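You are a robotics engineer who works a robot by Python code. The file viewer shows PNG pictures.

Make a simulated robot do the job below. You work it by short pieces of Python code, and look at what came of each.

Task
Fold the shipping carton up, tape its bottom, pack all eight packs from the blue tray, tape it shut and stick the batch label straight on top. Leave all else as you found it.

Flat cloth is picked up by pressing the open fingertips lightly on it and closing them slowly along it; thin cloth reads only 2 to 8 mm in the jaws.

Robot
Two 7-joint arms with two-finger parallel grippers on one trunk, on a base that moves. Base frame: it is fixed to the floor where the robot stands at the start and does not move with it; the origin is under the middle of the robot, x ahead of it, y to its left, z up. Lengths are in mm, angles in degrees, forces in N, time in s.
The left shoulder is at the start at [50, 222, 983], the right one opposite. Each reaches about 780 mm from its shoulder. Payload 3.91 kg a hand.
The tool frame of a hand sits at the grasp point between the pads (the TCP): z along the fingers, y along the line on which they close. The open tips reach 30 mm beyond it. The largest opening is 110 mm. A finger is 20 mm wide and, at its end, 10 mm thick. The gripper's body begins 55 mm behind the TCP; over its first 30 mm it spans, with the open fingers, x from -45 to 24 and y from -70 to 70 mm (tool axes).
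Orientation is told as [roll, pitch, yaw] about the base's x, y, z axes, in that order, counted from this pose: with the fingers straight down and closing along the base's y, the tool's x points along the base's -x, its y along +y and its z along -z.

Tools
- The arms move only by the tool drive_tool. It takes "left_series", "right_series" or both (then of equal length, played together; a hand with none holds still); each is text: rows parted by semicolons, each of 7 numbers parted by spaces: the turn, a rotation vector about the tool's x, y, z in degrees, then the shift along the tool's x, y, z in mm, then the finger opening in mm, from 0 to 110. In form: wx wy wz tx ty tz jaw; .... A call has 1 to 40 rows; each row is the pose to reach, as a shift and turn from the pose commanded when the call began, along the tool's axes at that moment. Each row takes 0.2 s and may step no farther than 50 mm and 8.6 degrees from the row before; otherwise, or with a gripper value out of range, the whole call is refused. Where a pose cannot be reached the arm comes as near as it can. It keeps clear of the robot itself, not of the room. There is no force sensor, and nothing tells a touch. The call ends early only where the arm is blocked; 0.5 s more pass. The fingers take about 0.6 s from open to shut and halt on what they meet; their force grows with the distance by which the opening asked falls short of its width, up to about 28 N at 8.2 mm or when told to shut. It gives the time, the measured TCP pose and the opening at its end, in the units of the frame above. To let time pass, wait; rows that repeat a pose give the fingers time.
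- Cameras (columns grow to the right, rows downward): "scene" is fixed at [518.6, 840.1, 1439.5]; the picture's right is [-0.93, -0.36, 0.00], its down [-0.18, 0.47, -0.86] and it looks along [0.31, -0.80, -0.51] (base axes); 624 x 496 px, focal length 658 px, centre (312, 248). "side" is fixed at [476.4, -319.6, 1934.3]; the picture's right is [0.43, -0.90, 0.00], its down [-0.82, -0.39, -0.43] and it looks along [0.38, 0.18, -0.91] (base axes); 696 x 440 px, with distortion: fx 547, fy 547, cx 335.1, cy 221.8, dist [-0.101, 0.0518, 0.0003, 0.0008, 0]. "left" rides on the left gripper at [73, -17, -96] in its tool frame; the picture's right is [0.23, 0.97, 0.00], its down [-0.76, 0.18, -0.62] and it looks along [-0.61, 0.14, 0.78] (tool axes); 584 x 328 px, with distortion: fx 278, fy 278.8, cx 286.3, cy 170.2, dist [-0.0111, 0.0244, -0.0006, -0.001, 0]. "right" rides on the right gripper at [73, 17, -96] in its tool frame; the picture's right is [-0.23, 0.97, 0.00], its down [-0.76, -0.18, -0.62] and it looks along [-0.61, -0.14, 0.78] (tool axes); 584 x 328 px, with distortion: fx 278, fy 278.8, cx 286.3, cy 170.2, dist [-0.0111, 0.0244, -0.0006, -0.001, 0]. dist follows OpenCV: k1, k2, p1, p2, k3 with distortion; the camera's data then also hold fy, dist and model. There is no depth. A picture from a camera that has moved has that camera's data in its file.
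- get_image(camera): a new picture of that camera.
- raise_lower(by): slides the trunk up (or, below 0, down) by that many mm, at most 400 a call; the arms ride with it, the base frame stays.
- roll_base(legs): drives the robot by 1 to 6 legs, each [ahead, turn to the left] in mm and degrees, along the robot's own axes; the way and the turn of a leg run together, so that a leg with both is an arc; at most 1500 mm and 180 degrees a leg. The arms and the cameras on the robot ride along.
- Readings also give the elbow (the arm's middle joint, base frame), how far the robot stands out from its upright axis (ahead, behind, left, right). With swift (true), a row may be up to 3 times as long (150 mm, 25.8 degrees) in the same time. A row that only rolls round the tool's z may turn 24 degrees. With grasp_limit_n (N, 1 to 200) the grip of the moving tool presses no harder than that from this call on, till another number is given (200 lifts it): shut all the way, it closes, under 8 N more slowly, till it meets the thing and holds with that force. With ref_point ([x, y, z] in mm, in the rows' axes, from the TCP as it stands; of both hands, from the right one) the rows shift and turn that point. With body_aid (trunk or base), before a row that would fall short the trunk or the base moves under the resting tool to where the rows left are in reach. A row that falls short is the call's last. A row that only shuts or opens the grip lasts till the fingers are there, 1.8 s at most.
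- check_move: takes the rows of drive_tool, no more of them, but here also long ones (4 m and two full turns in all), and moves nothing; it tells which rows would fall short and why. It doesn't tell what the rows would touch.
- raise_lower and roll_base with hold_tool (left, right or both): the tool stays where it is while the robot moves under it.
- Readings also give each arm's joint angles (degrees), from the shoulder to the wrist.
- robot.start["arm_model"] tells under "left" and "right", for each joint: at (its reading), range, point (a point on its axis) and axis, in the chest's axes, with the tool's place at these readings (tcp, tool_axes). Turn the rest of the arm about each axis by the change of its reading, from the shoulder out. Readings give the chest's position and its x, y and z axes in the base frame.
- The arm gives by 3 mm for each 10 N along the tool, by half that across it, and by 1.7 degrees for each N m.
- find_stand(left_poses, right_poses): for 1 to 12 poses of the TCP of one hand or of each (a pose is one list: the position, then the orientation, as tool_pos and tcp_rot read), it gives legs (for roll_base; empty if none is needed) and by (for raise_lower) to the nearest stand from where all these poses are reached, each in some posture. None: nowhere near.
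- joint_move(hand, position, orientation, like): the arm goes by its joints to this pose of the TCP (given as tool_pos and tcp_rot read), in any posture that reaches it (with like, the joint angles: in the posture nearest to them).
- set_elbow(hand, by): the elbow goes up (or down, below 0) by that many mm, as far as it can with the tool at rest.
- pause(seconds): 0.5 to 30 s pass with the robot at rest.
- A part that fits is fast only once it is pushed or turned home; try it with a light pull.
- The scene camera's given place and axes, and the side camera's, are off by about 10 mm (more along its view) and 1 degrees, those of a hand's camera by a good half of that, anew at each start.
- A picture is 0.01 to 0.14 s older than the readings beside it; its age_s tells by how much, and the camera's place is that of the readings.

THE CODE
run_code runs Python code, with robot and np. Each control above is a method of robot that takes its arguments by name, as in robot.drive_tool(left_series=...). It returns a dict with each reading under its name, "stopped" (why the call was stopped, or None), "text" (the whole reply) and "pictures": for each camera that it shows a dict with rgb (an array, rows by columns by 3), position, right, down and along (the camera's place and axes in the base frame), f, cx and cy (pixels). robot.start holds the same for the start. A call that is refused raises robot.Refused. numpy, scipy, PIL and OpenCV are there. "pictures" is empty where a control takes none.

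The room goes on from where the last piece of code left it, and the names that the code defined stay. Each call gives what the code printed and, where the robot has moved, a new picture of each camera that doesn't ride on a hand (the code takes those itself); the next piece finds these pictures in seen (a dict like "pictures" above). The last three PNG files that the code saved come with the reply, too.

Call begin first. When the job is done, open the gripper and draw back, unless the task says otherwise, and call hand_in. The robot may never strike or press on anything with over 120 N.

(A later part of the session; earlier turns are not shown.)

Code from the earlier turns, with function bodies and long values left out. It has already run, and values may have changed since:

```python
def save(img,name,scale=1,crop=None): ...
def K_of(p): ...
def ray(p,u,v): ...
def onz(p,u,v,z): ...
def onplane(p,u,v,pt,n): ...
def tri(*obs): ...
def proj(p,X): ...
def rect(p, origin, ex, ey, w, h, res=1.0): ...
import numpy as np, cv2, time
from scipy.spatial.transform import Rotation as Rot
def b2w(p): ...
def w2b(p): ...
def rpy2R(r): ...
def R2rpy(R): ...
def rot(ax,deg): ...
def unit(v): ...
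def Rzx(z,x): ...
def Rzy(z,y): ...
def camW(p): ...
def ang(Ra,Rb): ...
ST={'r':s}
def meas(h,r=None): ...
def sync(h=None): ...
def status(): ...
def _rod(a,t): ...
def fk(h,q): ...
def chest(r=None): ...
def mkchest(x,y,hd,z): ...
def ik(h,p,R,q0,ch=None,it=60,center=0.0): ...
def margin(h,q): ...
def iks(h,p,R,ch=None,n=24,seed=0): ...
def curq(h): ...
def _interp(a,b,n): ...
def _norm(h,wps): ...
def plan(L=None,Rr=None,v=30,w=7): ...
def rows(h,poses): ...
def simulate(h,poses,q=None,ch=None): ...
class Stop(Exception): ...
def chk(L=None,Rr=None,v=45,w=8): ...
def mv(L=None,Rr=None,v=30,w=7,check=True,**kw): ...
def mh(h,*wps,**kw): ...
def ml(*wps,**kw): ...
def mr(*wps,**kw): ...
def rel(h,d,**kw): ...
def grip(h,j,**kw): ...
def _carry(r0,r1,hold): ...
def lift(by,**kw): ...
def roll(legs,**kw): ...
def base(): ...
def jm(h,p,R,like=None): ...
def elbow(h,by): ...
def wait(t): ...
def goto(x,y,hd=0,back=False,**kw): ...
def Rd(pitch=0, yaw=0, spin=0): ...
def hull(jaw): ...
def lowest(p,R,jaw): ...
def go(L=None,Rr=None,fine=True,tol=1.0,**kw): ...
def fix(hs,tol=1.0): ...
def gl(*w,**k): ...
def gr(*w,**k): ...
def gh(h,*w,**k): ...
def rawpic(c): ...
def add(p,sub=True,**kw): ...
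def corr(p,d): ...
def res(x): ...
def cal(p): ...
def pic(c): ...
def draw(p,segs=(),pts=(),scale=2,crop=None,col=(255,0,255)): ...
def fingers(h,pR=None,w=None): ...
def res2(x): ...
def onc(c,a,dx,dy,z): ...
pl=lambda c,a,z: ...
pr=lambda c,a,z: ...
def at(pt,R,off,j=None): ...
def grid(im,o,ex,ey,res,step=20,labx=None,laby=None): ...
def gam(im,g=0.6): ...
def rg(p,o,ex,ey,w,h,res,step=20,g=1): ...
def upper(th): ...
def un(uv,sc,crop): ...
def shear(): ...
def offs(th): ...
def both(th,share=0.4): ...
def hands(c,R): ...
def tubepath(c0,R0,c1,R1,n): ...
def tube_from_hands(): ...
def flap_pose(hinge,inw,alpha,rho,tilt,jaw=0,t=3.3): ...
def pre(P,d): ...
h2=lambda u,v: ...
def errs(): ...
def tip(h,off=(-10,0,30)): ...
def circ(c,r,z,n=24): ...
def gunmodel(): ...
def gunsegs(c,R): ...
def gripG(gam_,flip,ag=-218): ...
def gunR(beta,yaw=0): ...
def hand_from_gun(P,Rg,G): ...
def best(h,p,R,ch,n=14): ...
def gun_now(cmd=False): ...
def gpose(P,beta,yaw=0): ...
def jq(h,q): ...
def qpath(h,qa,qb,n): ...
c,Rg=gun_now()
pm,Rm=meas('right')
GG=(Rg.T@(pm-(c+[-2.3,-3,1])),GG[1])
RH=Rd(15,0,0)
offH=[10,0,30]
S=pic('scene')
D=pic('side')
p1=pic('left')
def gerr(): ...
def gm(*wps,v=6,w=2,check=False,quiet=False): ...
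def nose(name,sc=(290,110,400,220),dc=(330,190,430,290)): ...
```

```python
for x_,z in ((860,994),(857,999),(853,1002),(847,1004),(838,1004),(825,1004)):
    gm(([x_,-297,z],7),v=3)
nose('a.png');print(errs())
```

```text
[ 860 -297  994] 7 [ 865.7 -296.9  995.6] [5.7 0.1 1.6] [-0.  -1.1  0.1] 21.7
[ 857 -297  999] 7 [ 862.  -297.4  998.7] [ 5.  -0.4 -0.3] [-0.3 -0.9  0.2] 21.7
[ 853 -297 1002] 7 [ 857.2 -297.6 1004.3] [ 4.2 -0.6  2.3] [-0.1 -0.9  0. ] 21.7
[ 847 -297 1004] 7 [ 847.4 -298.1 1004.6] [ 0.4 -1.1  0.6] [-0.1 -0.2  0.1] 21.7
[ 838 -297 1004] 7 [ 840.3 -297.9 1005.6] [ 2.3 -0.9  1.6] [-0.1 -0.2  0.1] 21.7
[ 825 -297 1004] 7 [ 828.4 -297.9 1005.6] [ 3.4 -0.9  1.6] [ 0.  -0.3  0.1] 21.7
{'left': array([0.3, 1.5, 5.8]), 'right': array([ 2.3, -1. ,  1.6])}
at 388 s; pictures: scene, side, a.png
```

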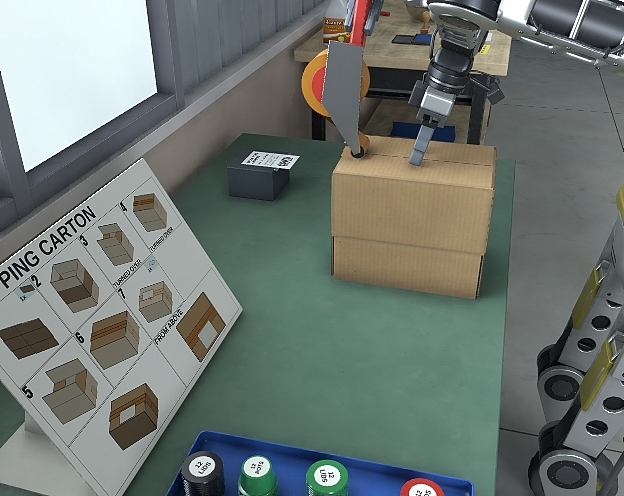

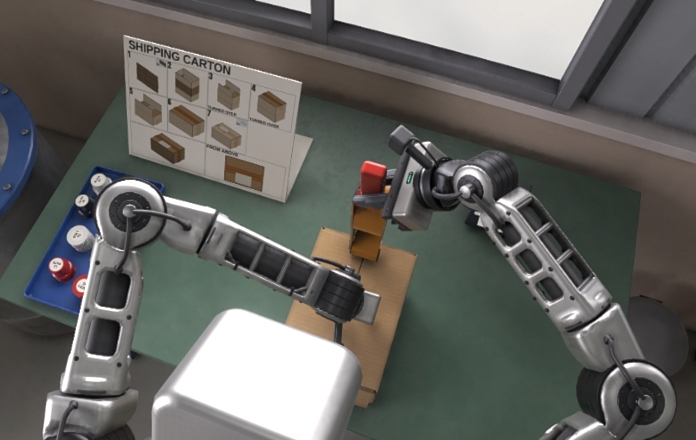

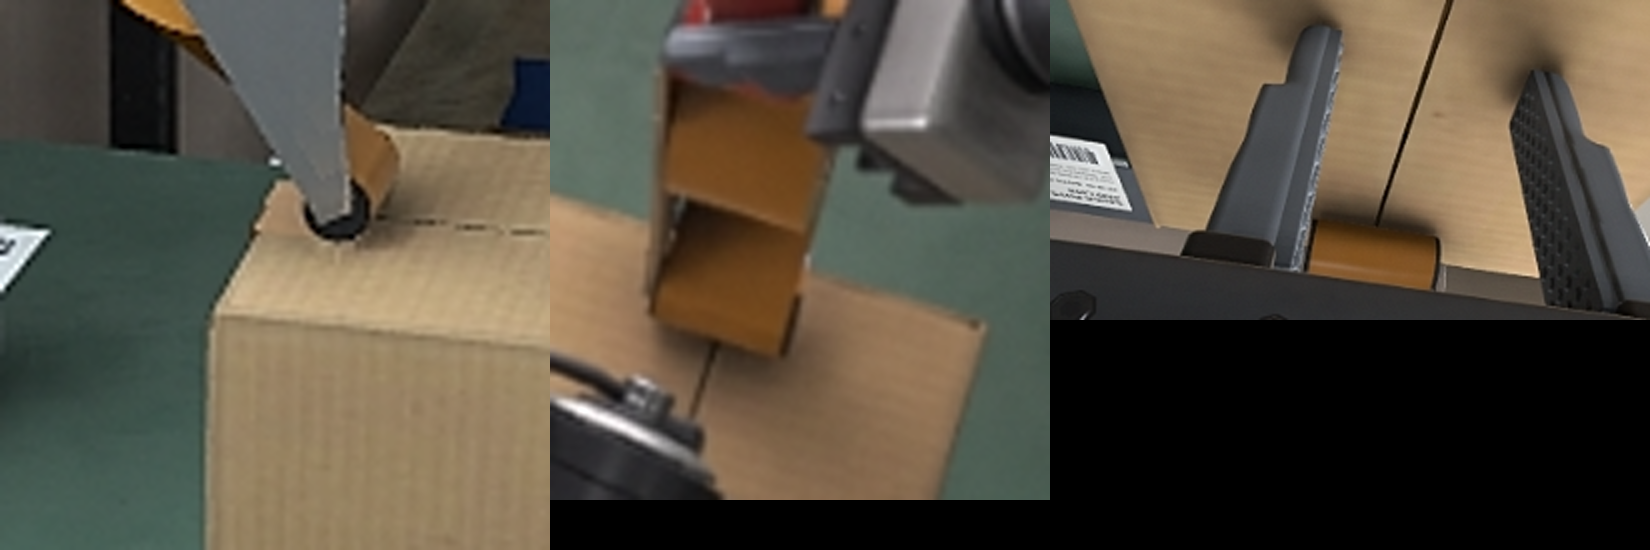

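```python
gm(([805,-297.2,1003.5],5),v=4,check=True)
gm(([778,-297.3,1003.5],3),v=4,check=True)
nose('a.png');print(errs());save(draw(pic('right'),scale=2),'b.png')
```

```text
[ 805.  -297.2 1003.5] 5 [ 806.9 -298.6 1004.4] [ 1.9 -1.4  0.9] [-0.2 -0.5  0. ] 21.7
[ 778.  -297.3 1003.5] 3 [ 779.1 -298.8 1004.2] [ 1.1 -1.5  0.7] [-0.1 -0.2  0.1] 21.7
{'left': array([0.3, 1.6, 5.8]), 'right': array([ 0.5, -1. ,  0.7])}
at 391 s; pictures: scene, side, a.png, b.png
```

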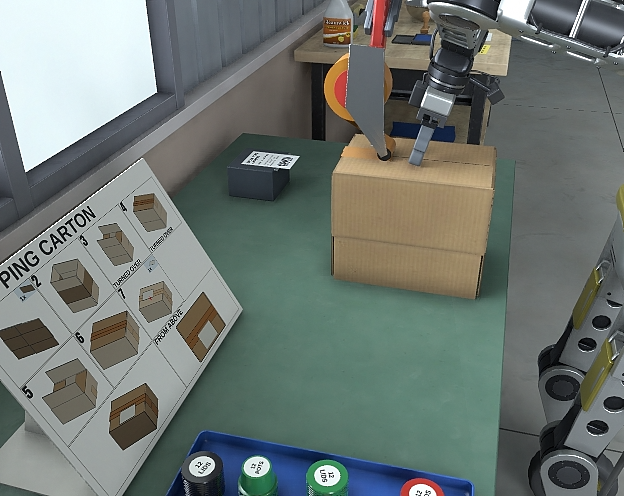

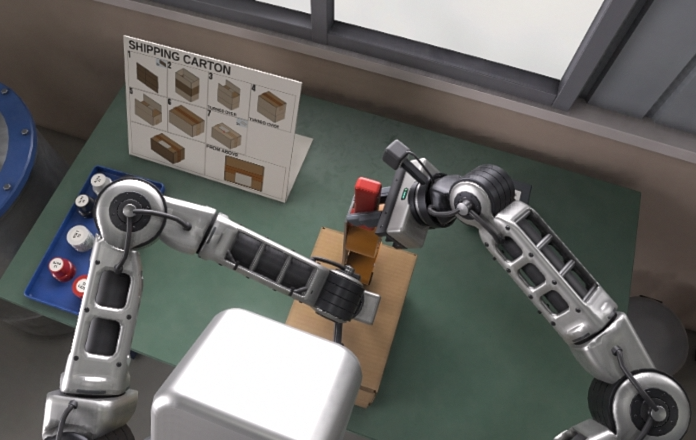

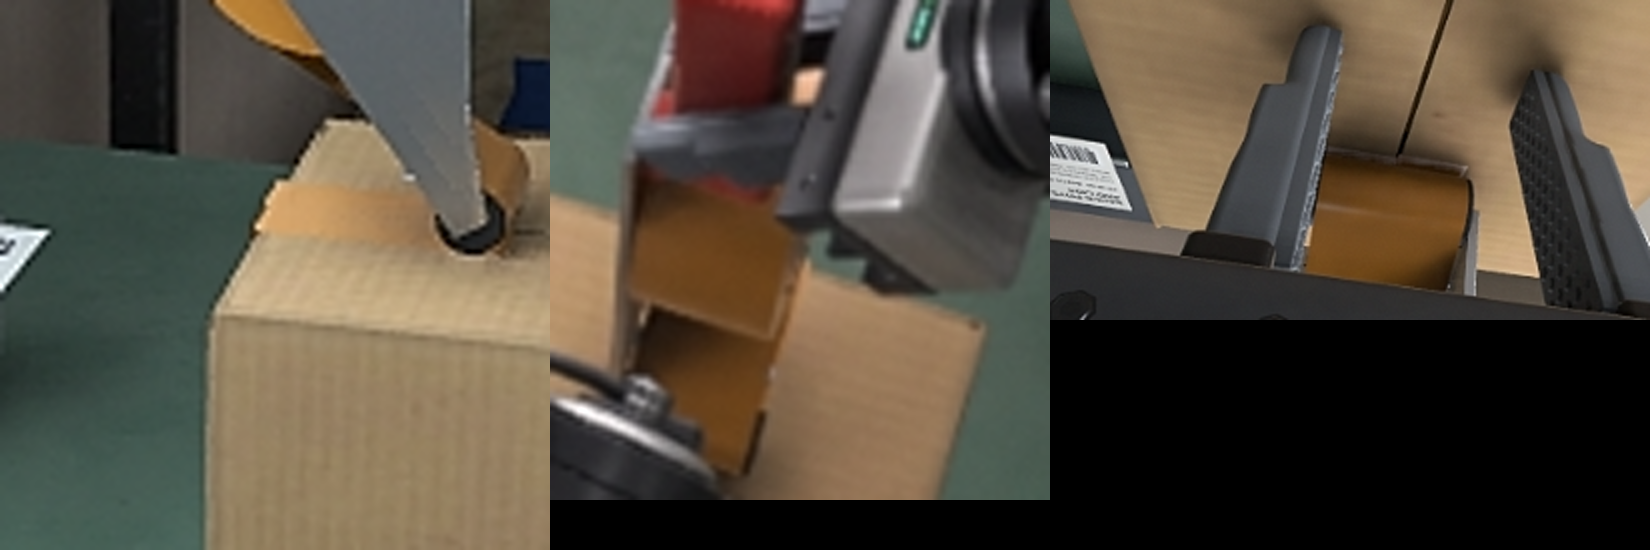

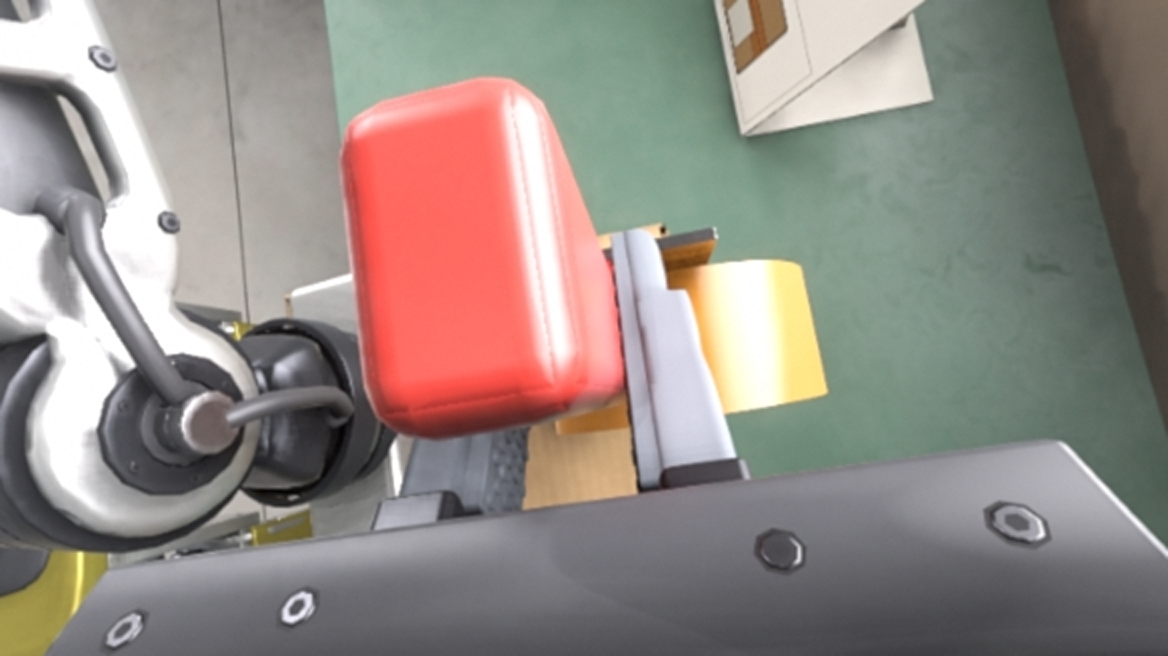

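```python
gm(([778,-297.3,1002],3),v=4)
ml(at([715,-297.8,996],RH,offH),at([712,-297.8,1015],RH,offH),v=4,check=False)
nose('a.png');print(*gerr())
gl(at([690,-290,1035],RH,offH),([680,-130,1080],Rd(20,-30,0),20),fine=False)
nose('b.png');print(*gerr())
```

```text
[ 778.  -297.3 1002. ] 3 [ 779.2 -298.9 1004.2] [ 1.2 -1.6  2.2] [-0.1 -0.2 -0. ] 21.7
[ 778.7 -298.7 1004.1] [ 0.7 -1.4  2.1] [-0.1 -0.1 -0.1] 21.7
[ 778.3 -298.8 1004. ] [ 0.3 -1.5  2. ] [-0.1 -0.  -0.1] 21.7
at 396 s; pictures: scene, side, a.png, b.png
```

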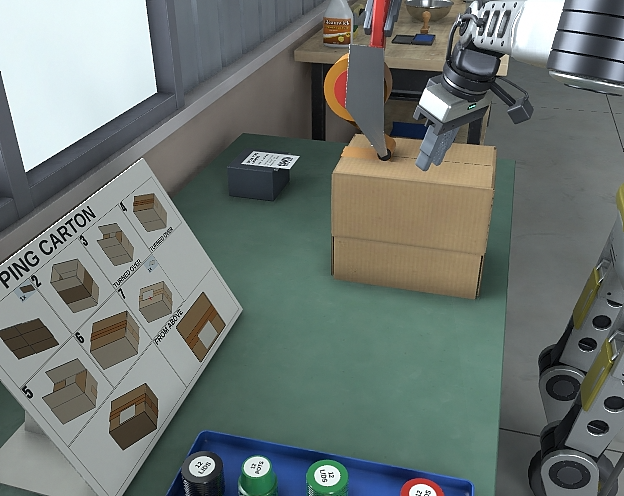

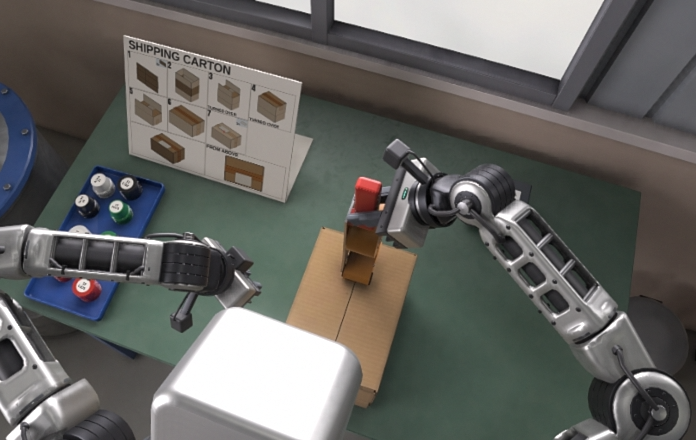

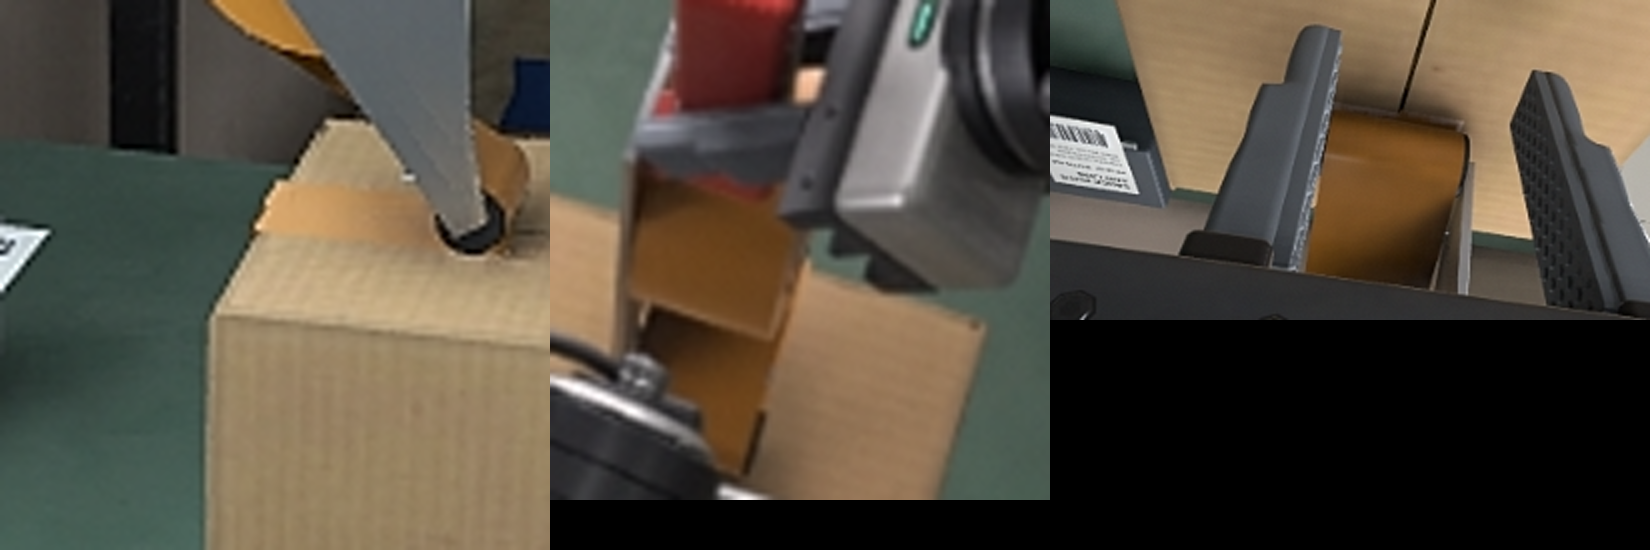

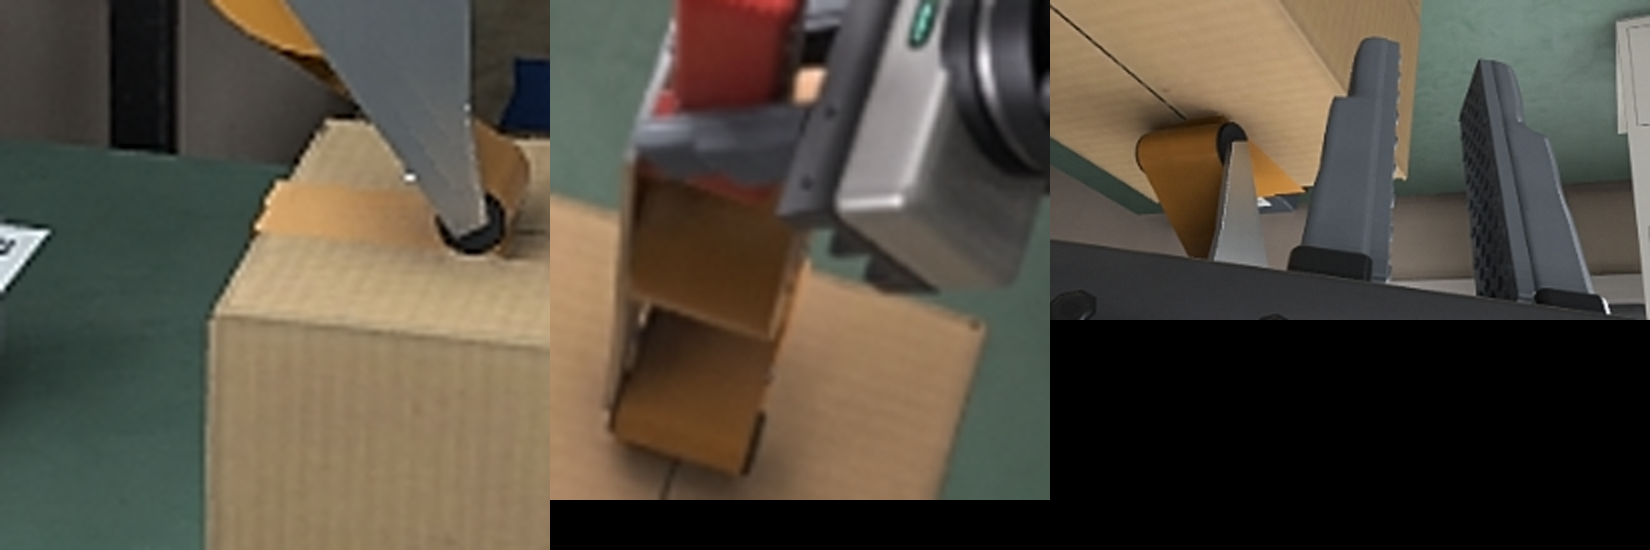

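```python
gm(([772,-297,1002],22),v=4,w=2,check=True);status()
c_before=gun_now()[0]
roll([[-170,0]],hold_tool='right');print(*gerr());status()
nose('a.png',sc=(320,90,430,200),dc=(300,230,400,330))
```

```text
[ 772 -297 1002] 22 [ 775.8 -297.8 1005.1] [ 3.8 -0.8  3.1] [ 0.1 -0.7 -0.1] 21.7
left p [ 682.3 -132.1 1081.2] z [0.3, -0.17, -0.94] x [-0.81, 0.47, -0.34] w 19.9 err [ 2.3 -2.1  1.2] 0.1 q [120.1, 58.6, -116.2, 135.6, 86.1, -65.2, 47.0] elb [ 520.9  164.7 1310.7]
right p [ 719.1 -300.4 1221.9] z [0.28, 0.71, -0.65] x [-0.27, 0.71, 0.65] w 21.7 err [ 1.2 -1.2  2.5] 0.7 q [116.3, 42.2, -96.0, 118.9, -75.5, 42.2, -19.8] elb [ 580.8 -711.1 1333.9]
t 400.3 base [ 320.1 -300. ] -0.2 chest z 1230.7 stopped None
[ 774.9 -297.2 1005.5] [ 2.9 -0.2  3.5] [ 0.  -0.7  0. ] 21.7
left p [ 510.8 -131.5 1080.5] z [0.3, -0.17, -0.94] x [-0.81, 0.47, -0.34] w 19.9 err [0. 0. 0.] 0.0 q [120.1, 58.6, -116.2, 135.6, 86.1, -65.2, 47.1] elb [ 351.1  165.4 1309.9]
right p [ 718.1 -299.6 1222.2] z [0.28, 0.71, -0.65] x [-0.27, 0.71, 0.65] w 21.7 err [ 0.1 -0.4  2.8] 0.7 q [103.2, 26.1, -89.1, 74.7, -62.2, 53.3, -54.5] elb [ 468.7 -635.2 1292.5]
t 404.2 base [ 149.2 -301.3] 0.2 chest z 1230.3 stopped None
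at 404 s; pictures: scene, side, a.png
```

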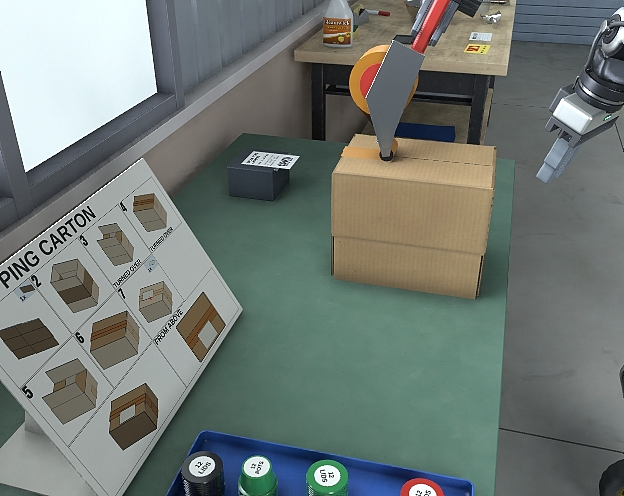

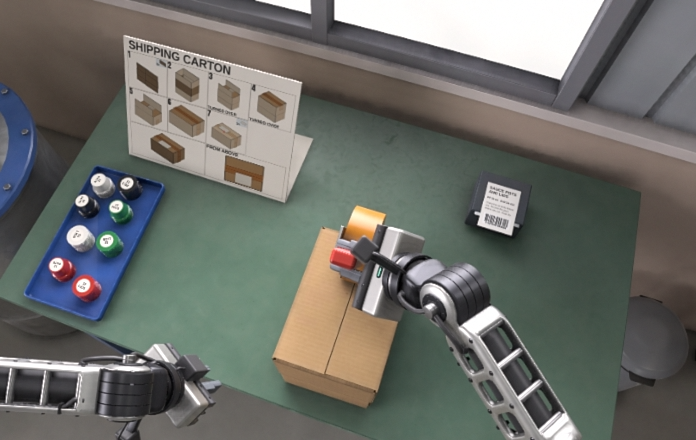

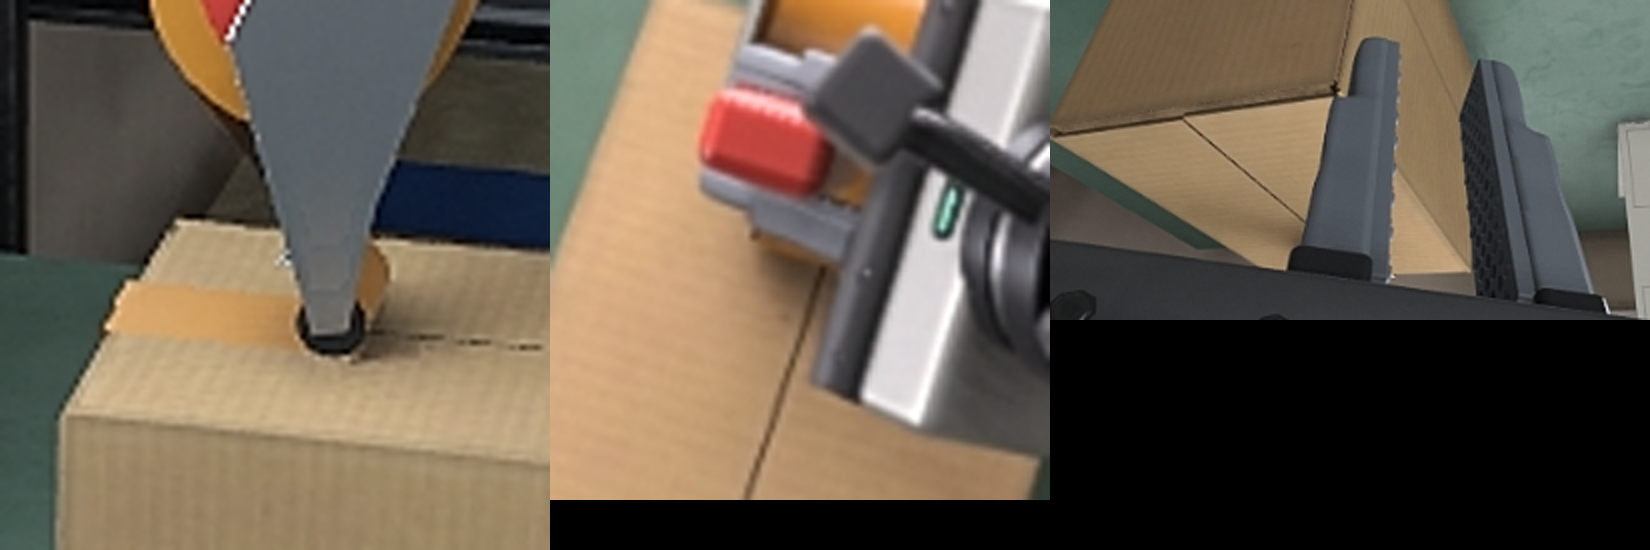

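```python
RS=Rd(40,-42,0)
gl(at([640,-224,1030],RS,offH,10),at([640,-224,1003],RS,offH,10),v=20)
for z in (996,992,990):
    ml(at([640,-224,z],RS,offH),v=4,check=False);print(z,tip('left',offH))
    if tip('left',offH)[2]-z>3.3: break
gm(([750,-297,1001.5],32),([720,-297.3,1000.5],42),v=4,w=2,check=True)
gm(([700,-297.5,1000],46),v=4,w=2,check=True);status()
nose('a.png',sc=(340,90,450,200),dc=(280,260,380,360))
```

```text
996 [ 639.  -224.5  998.3]
992 [ 640.2 -223.6  994. ]
990 [ 640.2 -223.6  993.9]
[ 720.  -297.3 1000.5] 42 [ 726.1 -297.9 1005.5] [ 6.1 -0.6  5. ] [-0.1 -1.4  0.2] 21.7
[ 700.  -297.5 1000. ] 46 [ 705.5 -299.  1006.2] [ 5.5 -1.5  6.2] [-0.2 -1.5 -0.1] 21.7
left p [ 631.1 -215.9 1023.1] z [0.49, -0.43, -0.76] x [-0.56, 0.51, -0.65] w 9.7 err [-0.3  0.3  3.7] 0.6 q [100.5, 43.5, -115.4, 114.5, 59.6, -37.2, 46.0] elb [ 424.5  114.4 1262.1]
right p [ 563.2 -300.4 1179.2] z [0.53, 0.7, -0.48] x [-0.52, 0.71, 0.48] w 21.7 err [ 1.  -0.7  2.5] 1.5 q [105.3, 44.6, -97.4, 130.0, -126.6, 38.2, -0.8] elb [ 418.4 -720.2 1288.1]
t 417.9 base [ 149.2 -301.3] 0.2 chest z 1230.9 stopped None
at 418 s; pictures: scene, side, a.png
```

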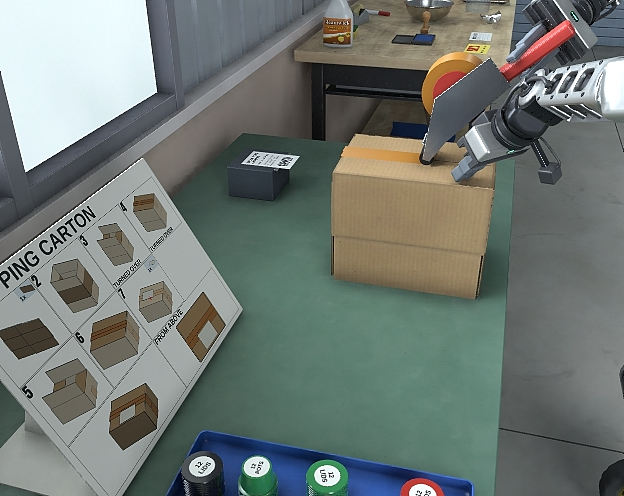

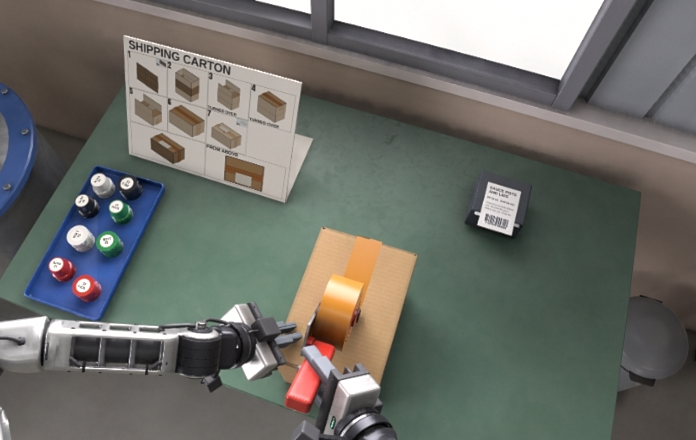

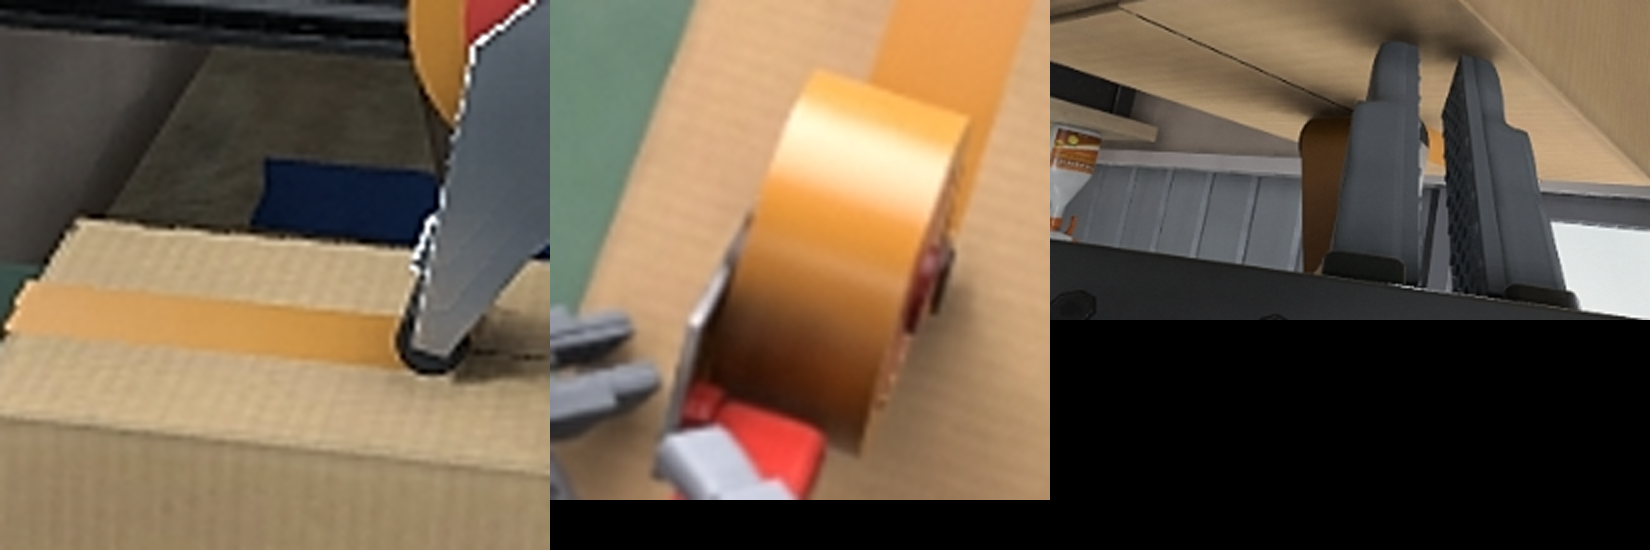

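```python
roll([[-150,0]],hold_tool='both');print(*gerr());status()
path=[([600,-298,1000],52),([585,-298,985],55),([585,-298,925],55),([575,-298,925],25)]
print(chk(None,[gpose(*w_) for w_ in path]));print(simulate('right',[gpose(*w_) for w_ in path[:3]]))
D=pic('side');save(rg(D,[900,-190,994],[0,-1,0],[-1,0,0],215,340,0.35),'b.png')
```

```text
[ 703.  -299.1 1005.6] [ 3.  -1.6  5.6] [-0.1 -1.3  0. ] 21.7
left p [ 628.3 -217.2 1022.4] z [0.49, -0.43, -0.76] x [-0.56, 0.51, -0.65] w 9.7 err [-3.  -0.9  3. ] 0.6 q [92.7, 27.3, -108.2, 71.6, 96.4, -34.3, 1.8] elb [ 319.    41.4 1239.4]
right p [ 561.2 -301.2 1179.1] z [0.52, 0.71, -0.48] x [-0.52, 0.71, 0.48] w 21.7 err [-1.  -1.5  2.4] 1.3 q [104.8, 33.2, -103.2, 94.3, -90.3, 23.5, -43.0] elb [ 296.  -670.2 1296.4]
t 421.8 base [  -3.5 -301.7] -0.1 chest z 1232.7 stopped None
every row is in reach
(np.float64(0.1), 1.0, array([  80.4,   44.1,  -97.3,  128.4, -163. ,   37.8,    4.8]), array([ 269. , -717.5, 1192.5]))
at 422 s; pictures: scene, side, b.png
```

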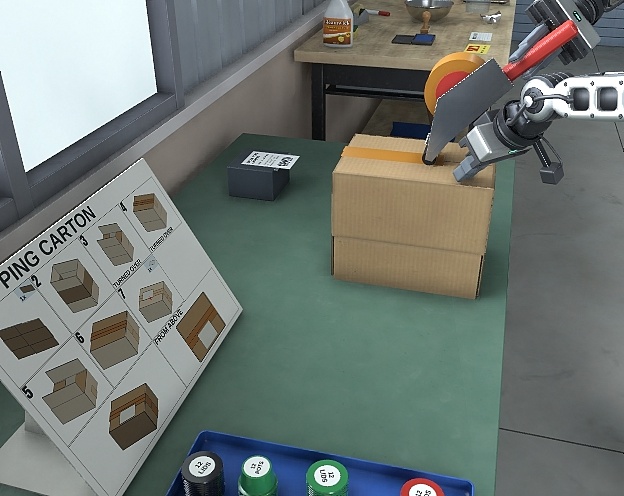

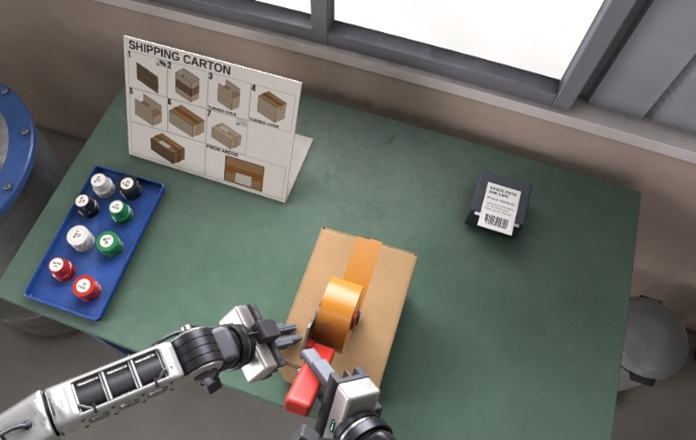

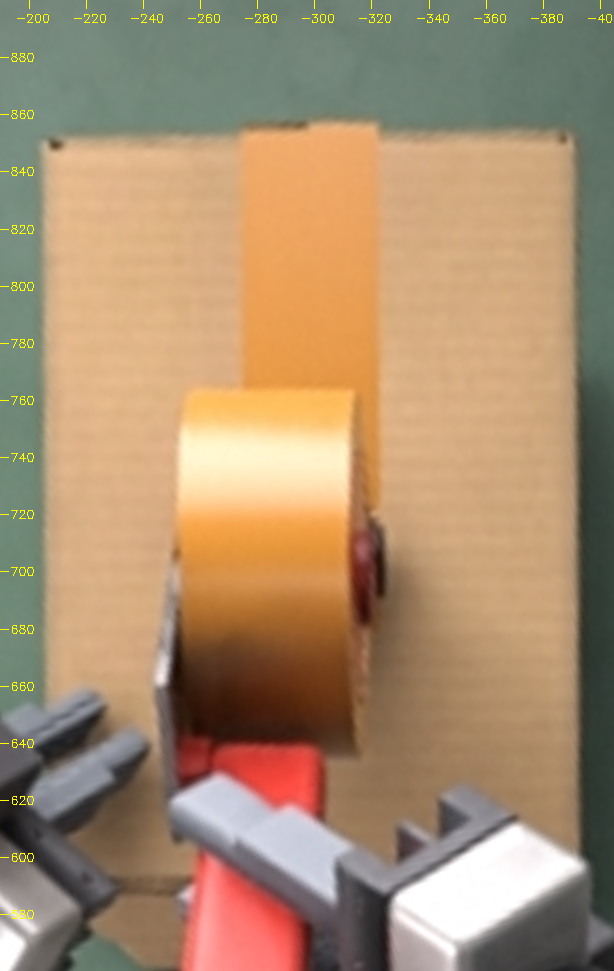

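```python
elbow('right',-130);print(*gerr());print(curq('right'))
gm(([660,-298,1000],50),([620,-298.3,1000],53),v=4,w=2,check=True)
gm(([595,-298.5,1000],54),v=4,check=True)
gm(([587,-298.5,1000],54),v=3)
gm(([583,-298.5,999.5],54),v=2)
nose('a.png',sc=(440,90,550,200),dc=(270,320,370,420));status()
```

```text
[ 703.2 -299.  1006.3] [ 3.2 -1.5  6.3] [-0.3 -1.4 -0. ] 21.7
[  72.1   28.6  -58.4   94.4 -110.7   52.   -51.3]
[ 620.  -298.3 1000. ] 53 [ 623.7 -300.8 1006.1] [ 3.7 -2.5  6.1] [ 0.  -1.9 -0.2] 21.7
[ 595.  -298.5 1000. ] 54 [ 599.7 -299.8 1006.2] [ 4.7 -1.3  6.2] [-0.2 -1.9  0.1] 21.7
[ 587.  -298.5 1000. ] 54 [ 584.6 -299.8  998.6] [-2.4 -1.3 -1.4] [-0.2  0.   0.2] 21.7
[ 583.  -298.5  999.5] 54 [ 580.8 -300.   997.2] [-2.2 -1.5 -2.3] [-0.2  0.1  0.1] 21.7
left p [ 628.4 -216.9 1022.5] z [0.49, -0.43, -0.76] x [-0.56, 0.51, -0.65] w 9.7 err [-3.  -0.6  3.1] 0.6 q [92.4, 27.5, -107.7, 71.8, 95.8, -34.4, 1.9] elb [ 319.2   41.8 1241.6]
right p [ 420.  -302.2 1153.2] z [0.57, 0.71, -0.42] x [-0.57, 0.71, 0.41] w 21.7 err [-2.  -1.5 -2.1] 0.2 q [59.9, 38.8, -58.2, 130.6, -135.8, 57.3, -27.6] elb [ 260.4 -698.5 1125.5]
t 432.9 base [  -3.6 -301.7] -0.1 chest z 1234.8 stopped None
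at 433 s; pictures: scene, side, a.png
```

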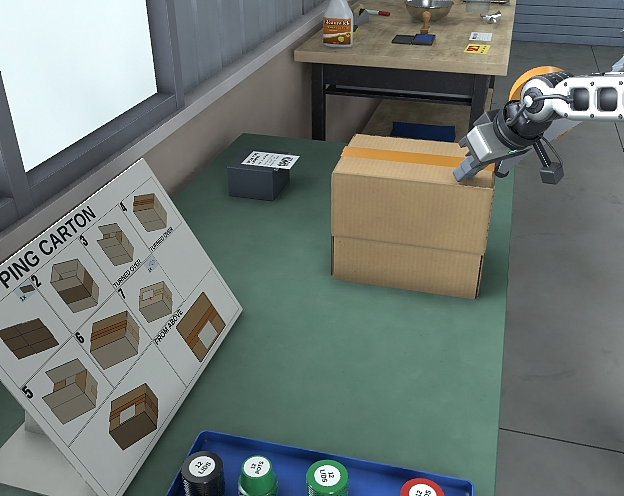

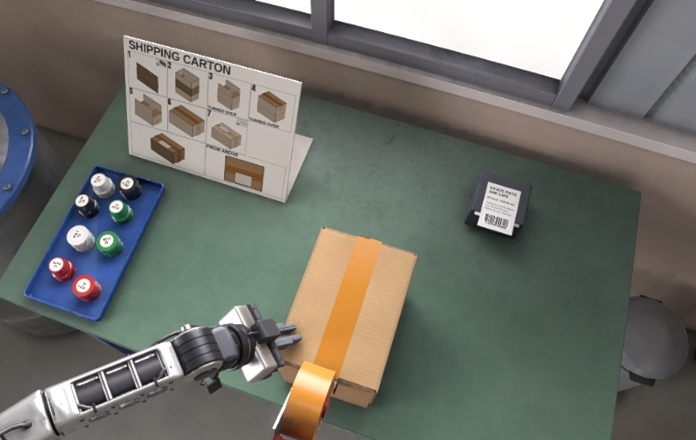

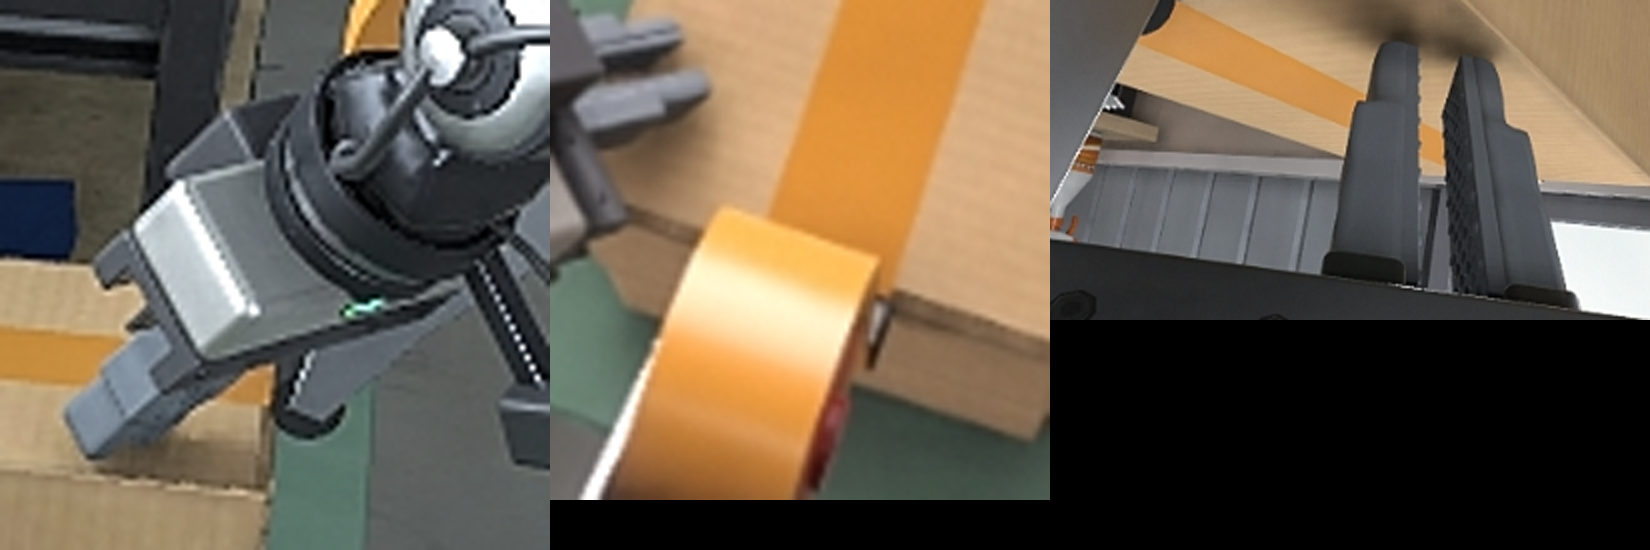

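```python
for x_,z in ((585,997),(586,992),(586,983),(586,972)):
    gm(([x_,-297.8,z],55),v=2.5)
S,D,p1=nose('a.png',sc=(440,100,550,230),dc=(270,320,370,420));save(p1,'b.png',2)
```

```text
[ 585.  -297.8  997. ] 55 [ 584.2 -299.3  998. ] [-0.8 -1.5  1. ] [ 0.  -0.5  0. ] 21.7
[ 586.  -297.8  992. ] 55 [ 584.5 -299.3  989.6] [-1.5 -1.5 -2.4] [-0.1  0.5  0.2] 21.7
[ 586.  -297.8  983. ] 55 [ 583.6 -298.5  981.1] [-2.4 -0.7 -1.9] [0.  0.2 0.3] 21.7
[ 586.  -297.8  972. ] 55 [ 587.2 -299.4  970.6] [ 1.2 -1.6 -1.4] [-0.   0.3  0.1] 21.7
at 437 s; pictures: scene, side, a.png, b.png
```

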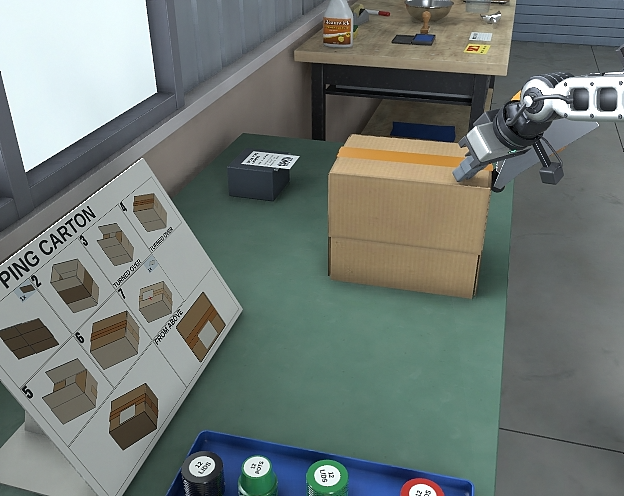

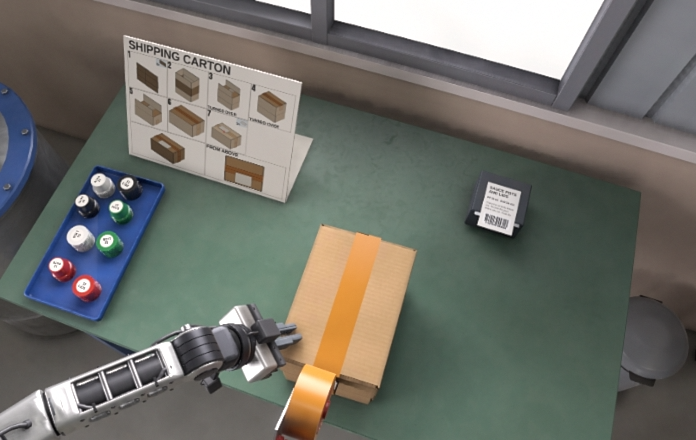

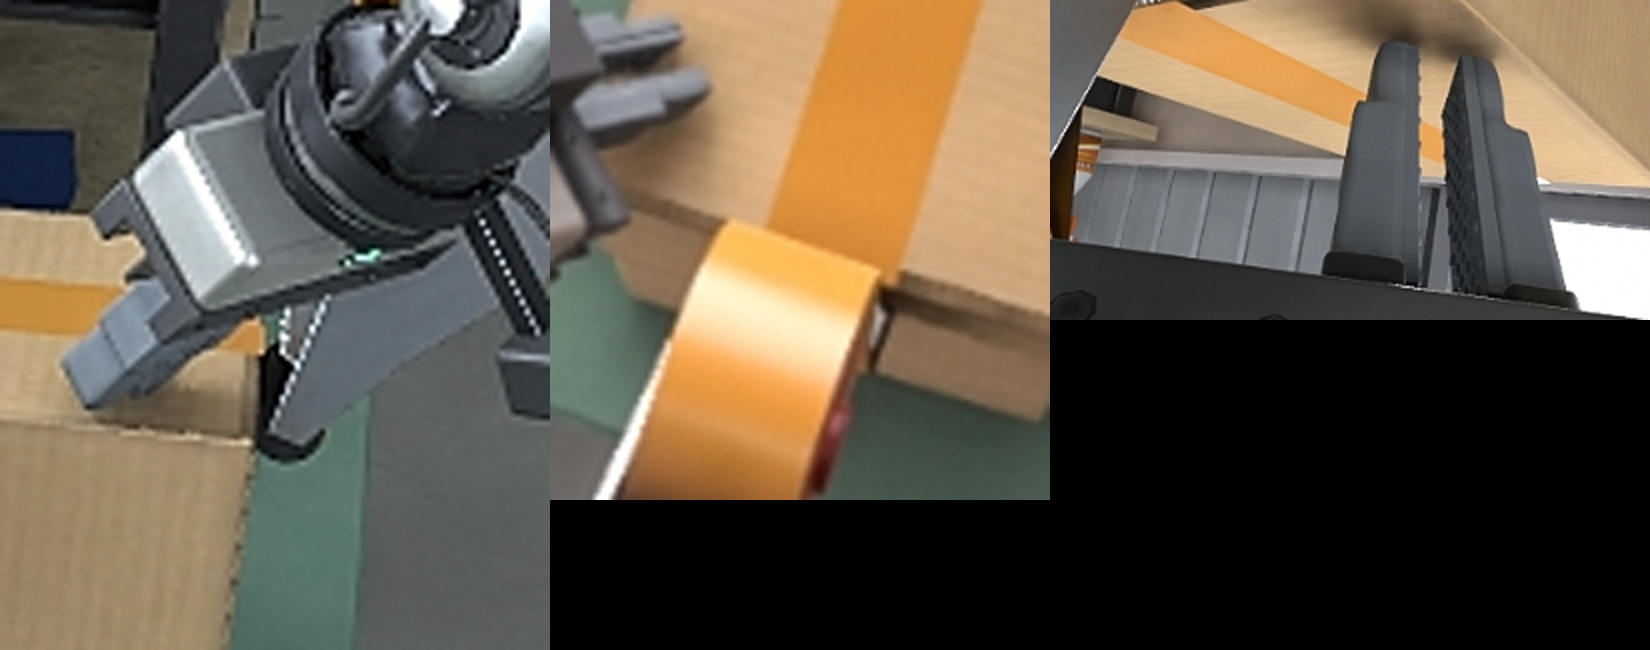

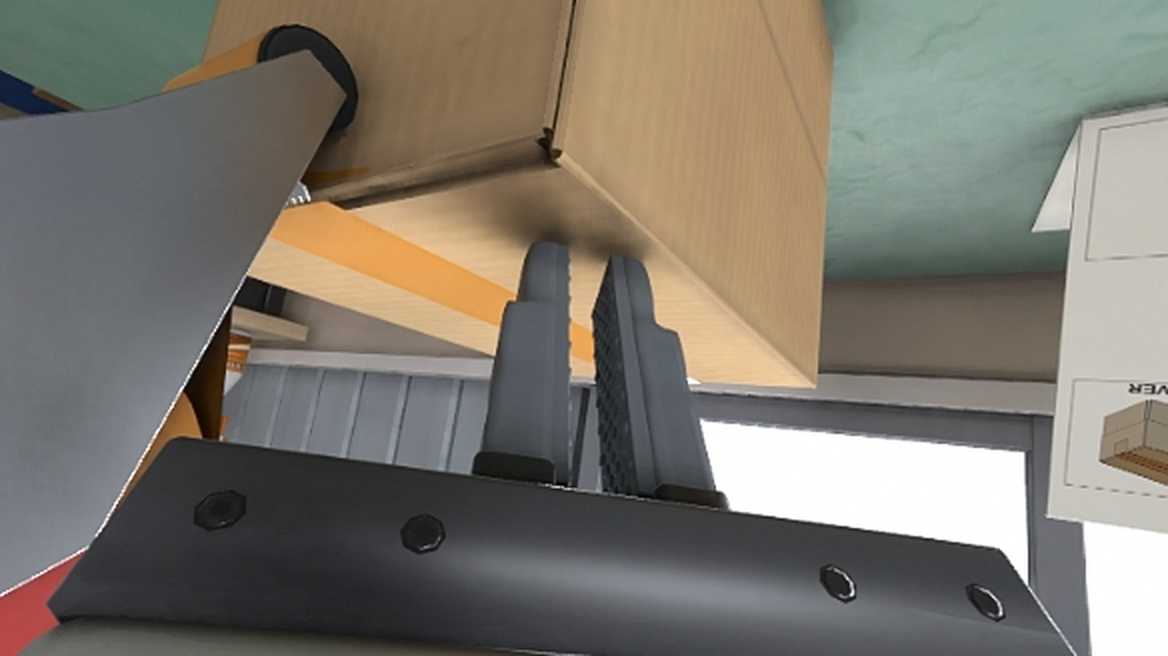

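```python
ml(at([640,-224,1000],RS,offH),v=4,check=False)
gl(at([630,-190,1030],RS,offH),([540,-170,985],Rd(62,-58,0),110),fine=False,v=15)
p1=pic('left');save(p1,'a.png',2.5)
D=pic('side');save(rg(D,[900,-170,994],[0,-1,0],[-1,0,0],250,340,0.35),'b.png');print(*gerr());status()
```

```text
[ 586.4 -298.9  970.8] [ 0.4 -1.1 -1.2] [-0.1 -0.   0.1] 21.7
left p [ 540.6 -169.7  985.2] z [0.47, -0.75, -0.47] x [-0.25, 0.4, -0.88] w 109.6 err [0.6 0.3 0.2] 0.1 q [63.3, 50.9, -83.2, 90.4, 118.8, -21.7, -52.1] elb [ 223.9  135.8 1150.1]
right p [ 422.6 -301.3 1123.7] z [0.58, 0.71, -0.41] x [-0.58, 0.71, 0.41] w 21.7 err [ 0.3 -1.3 -1.2] 0.1 q [54.4, 39.5, -60.2, 130.1, -142.4, 53.0, -28.5] elb [ 247.  -700.  1102.5]
t 440.6 base [  -3.6 -301.7] -0.1 chest z 1237.8 stopped None
at 441 s; pictures: scene, side, a.png, b.png
```

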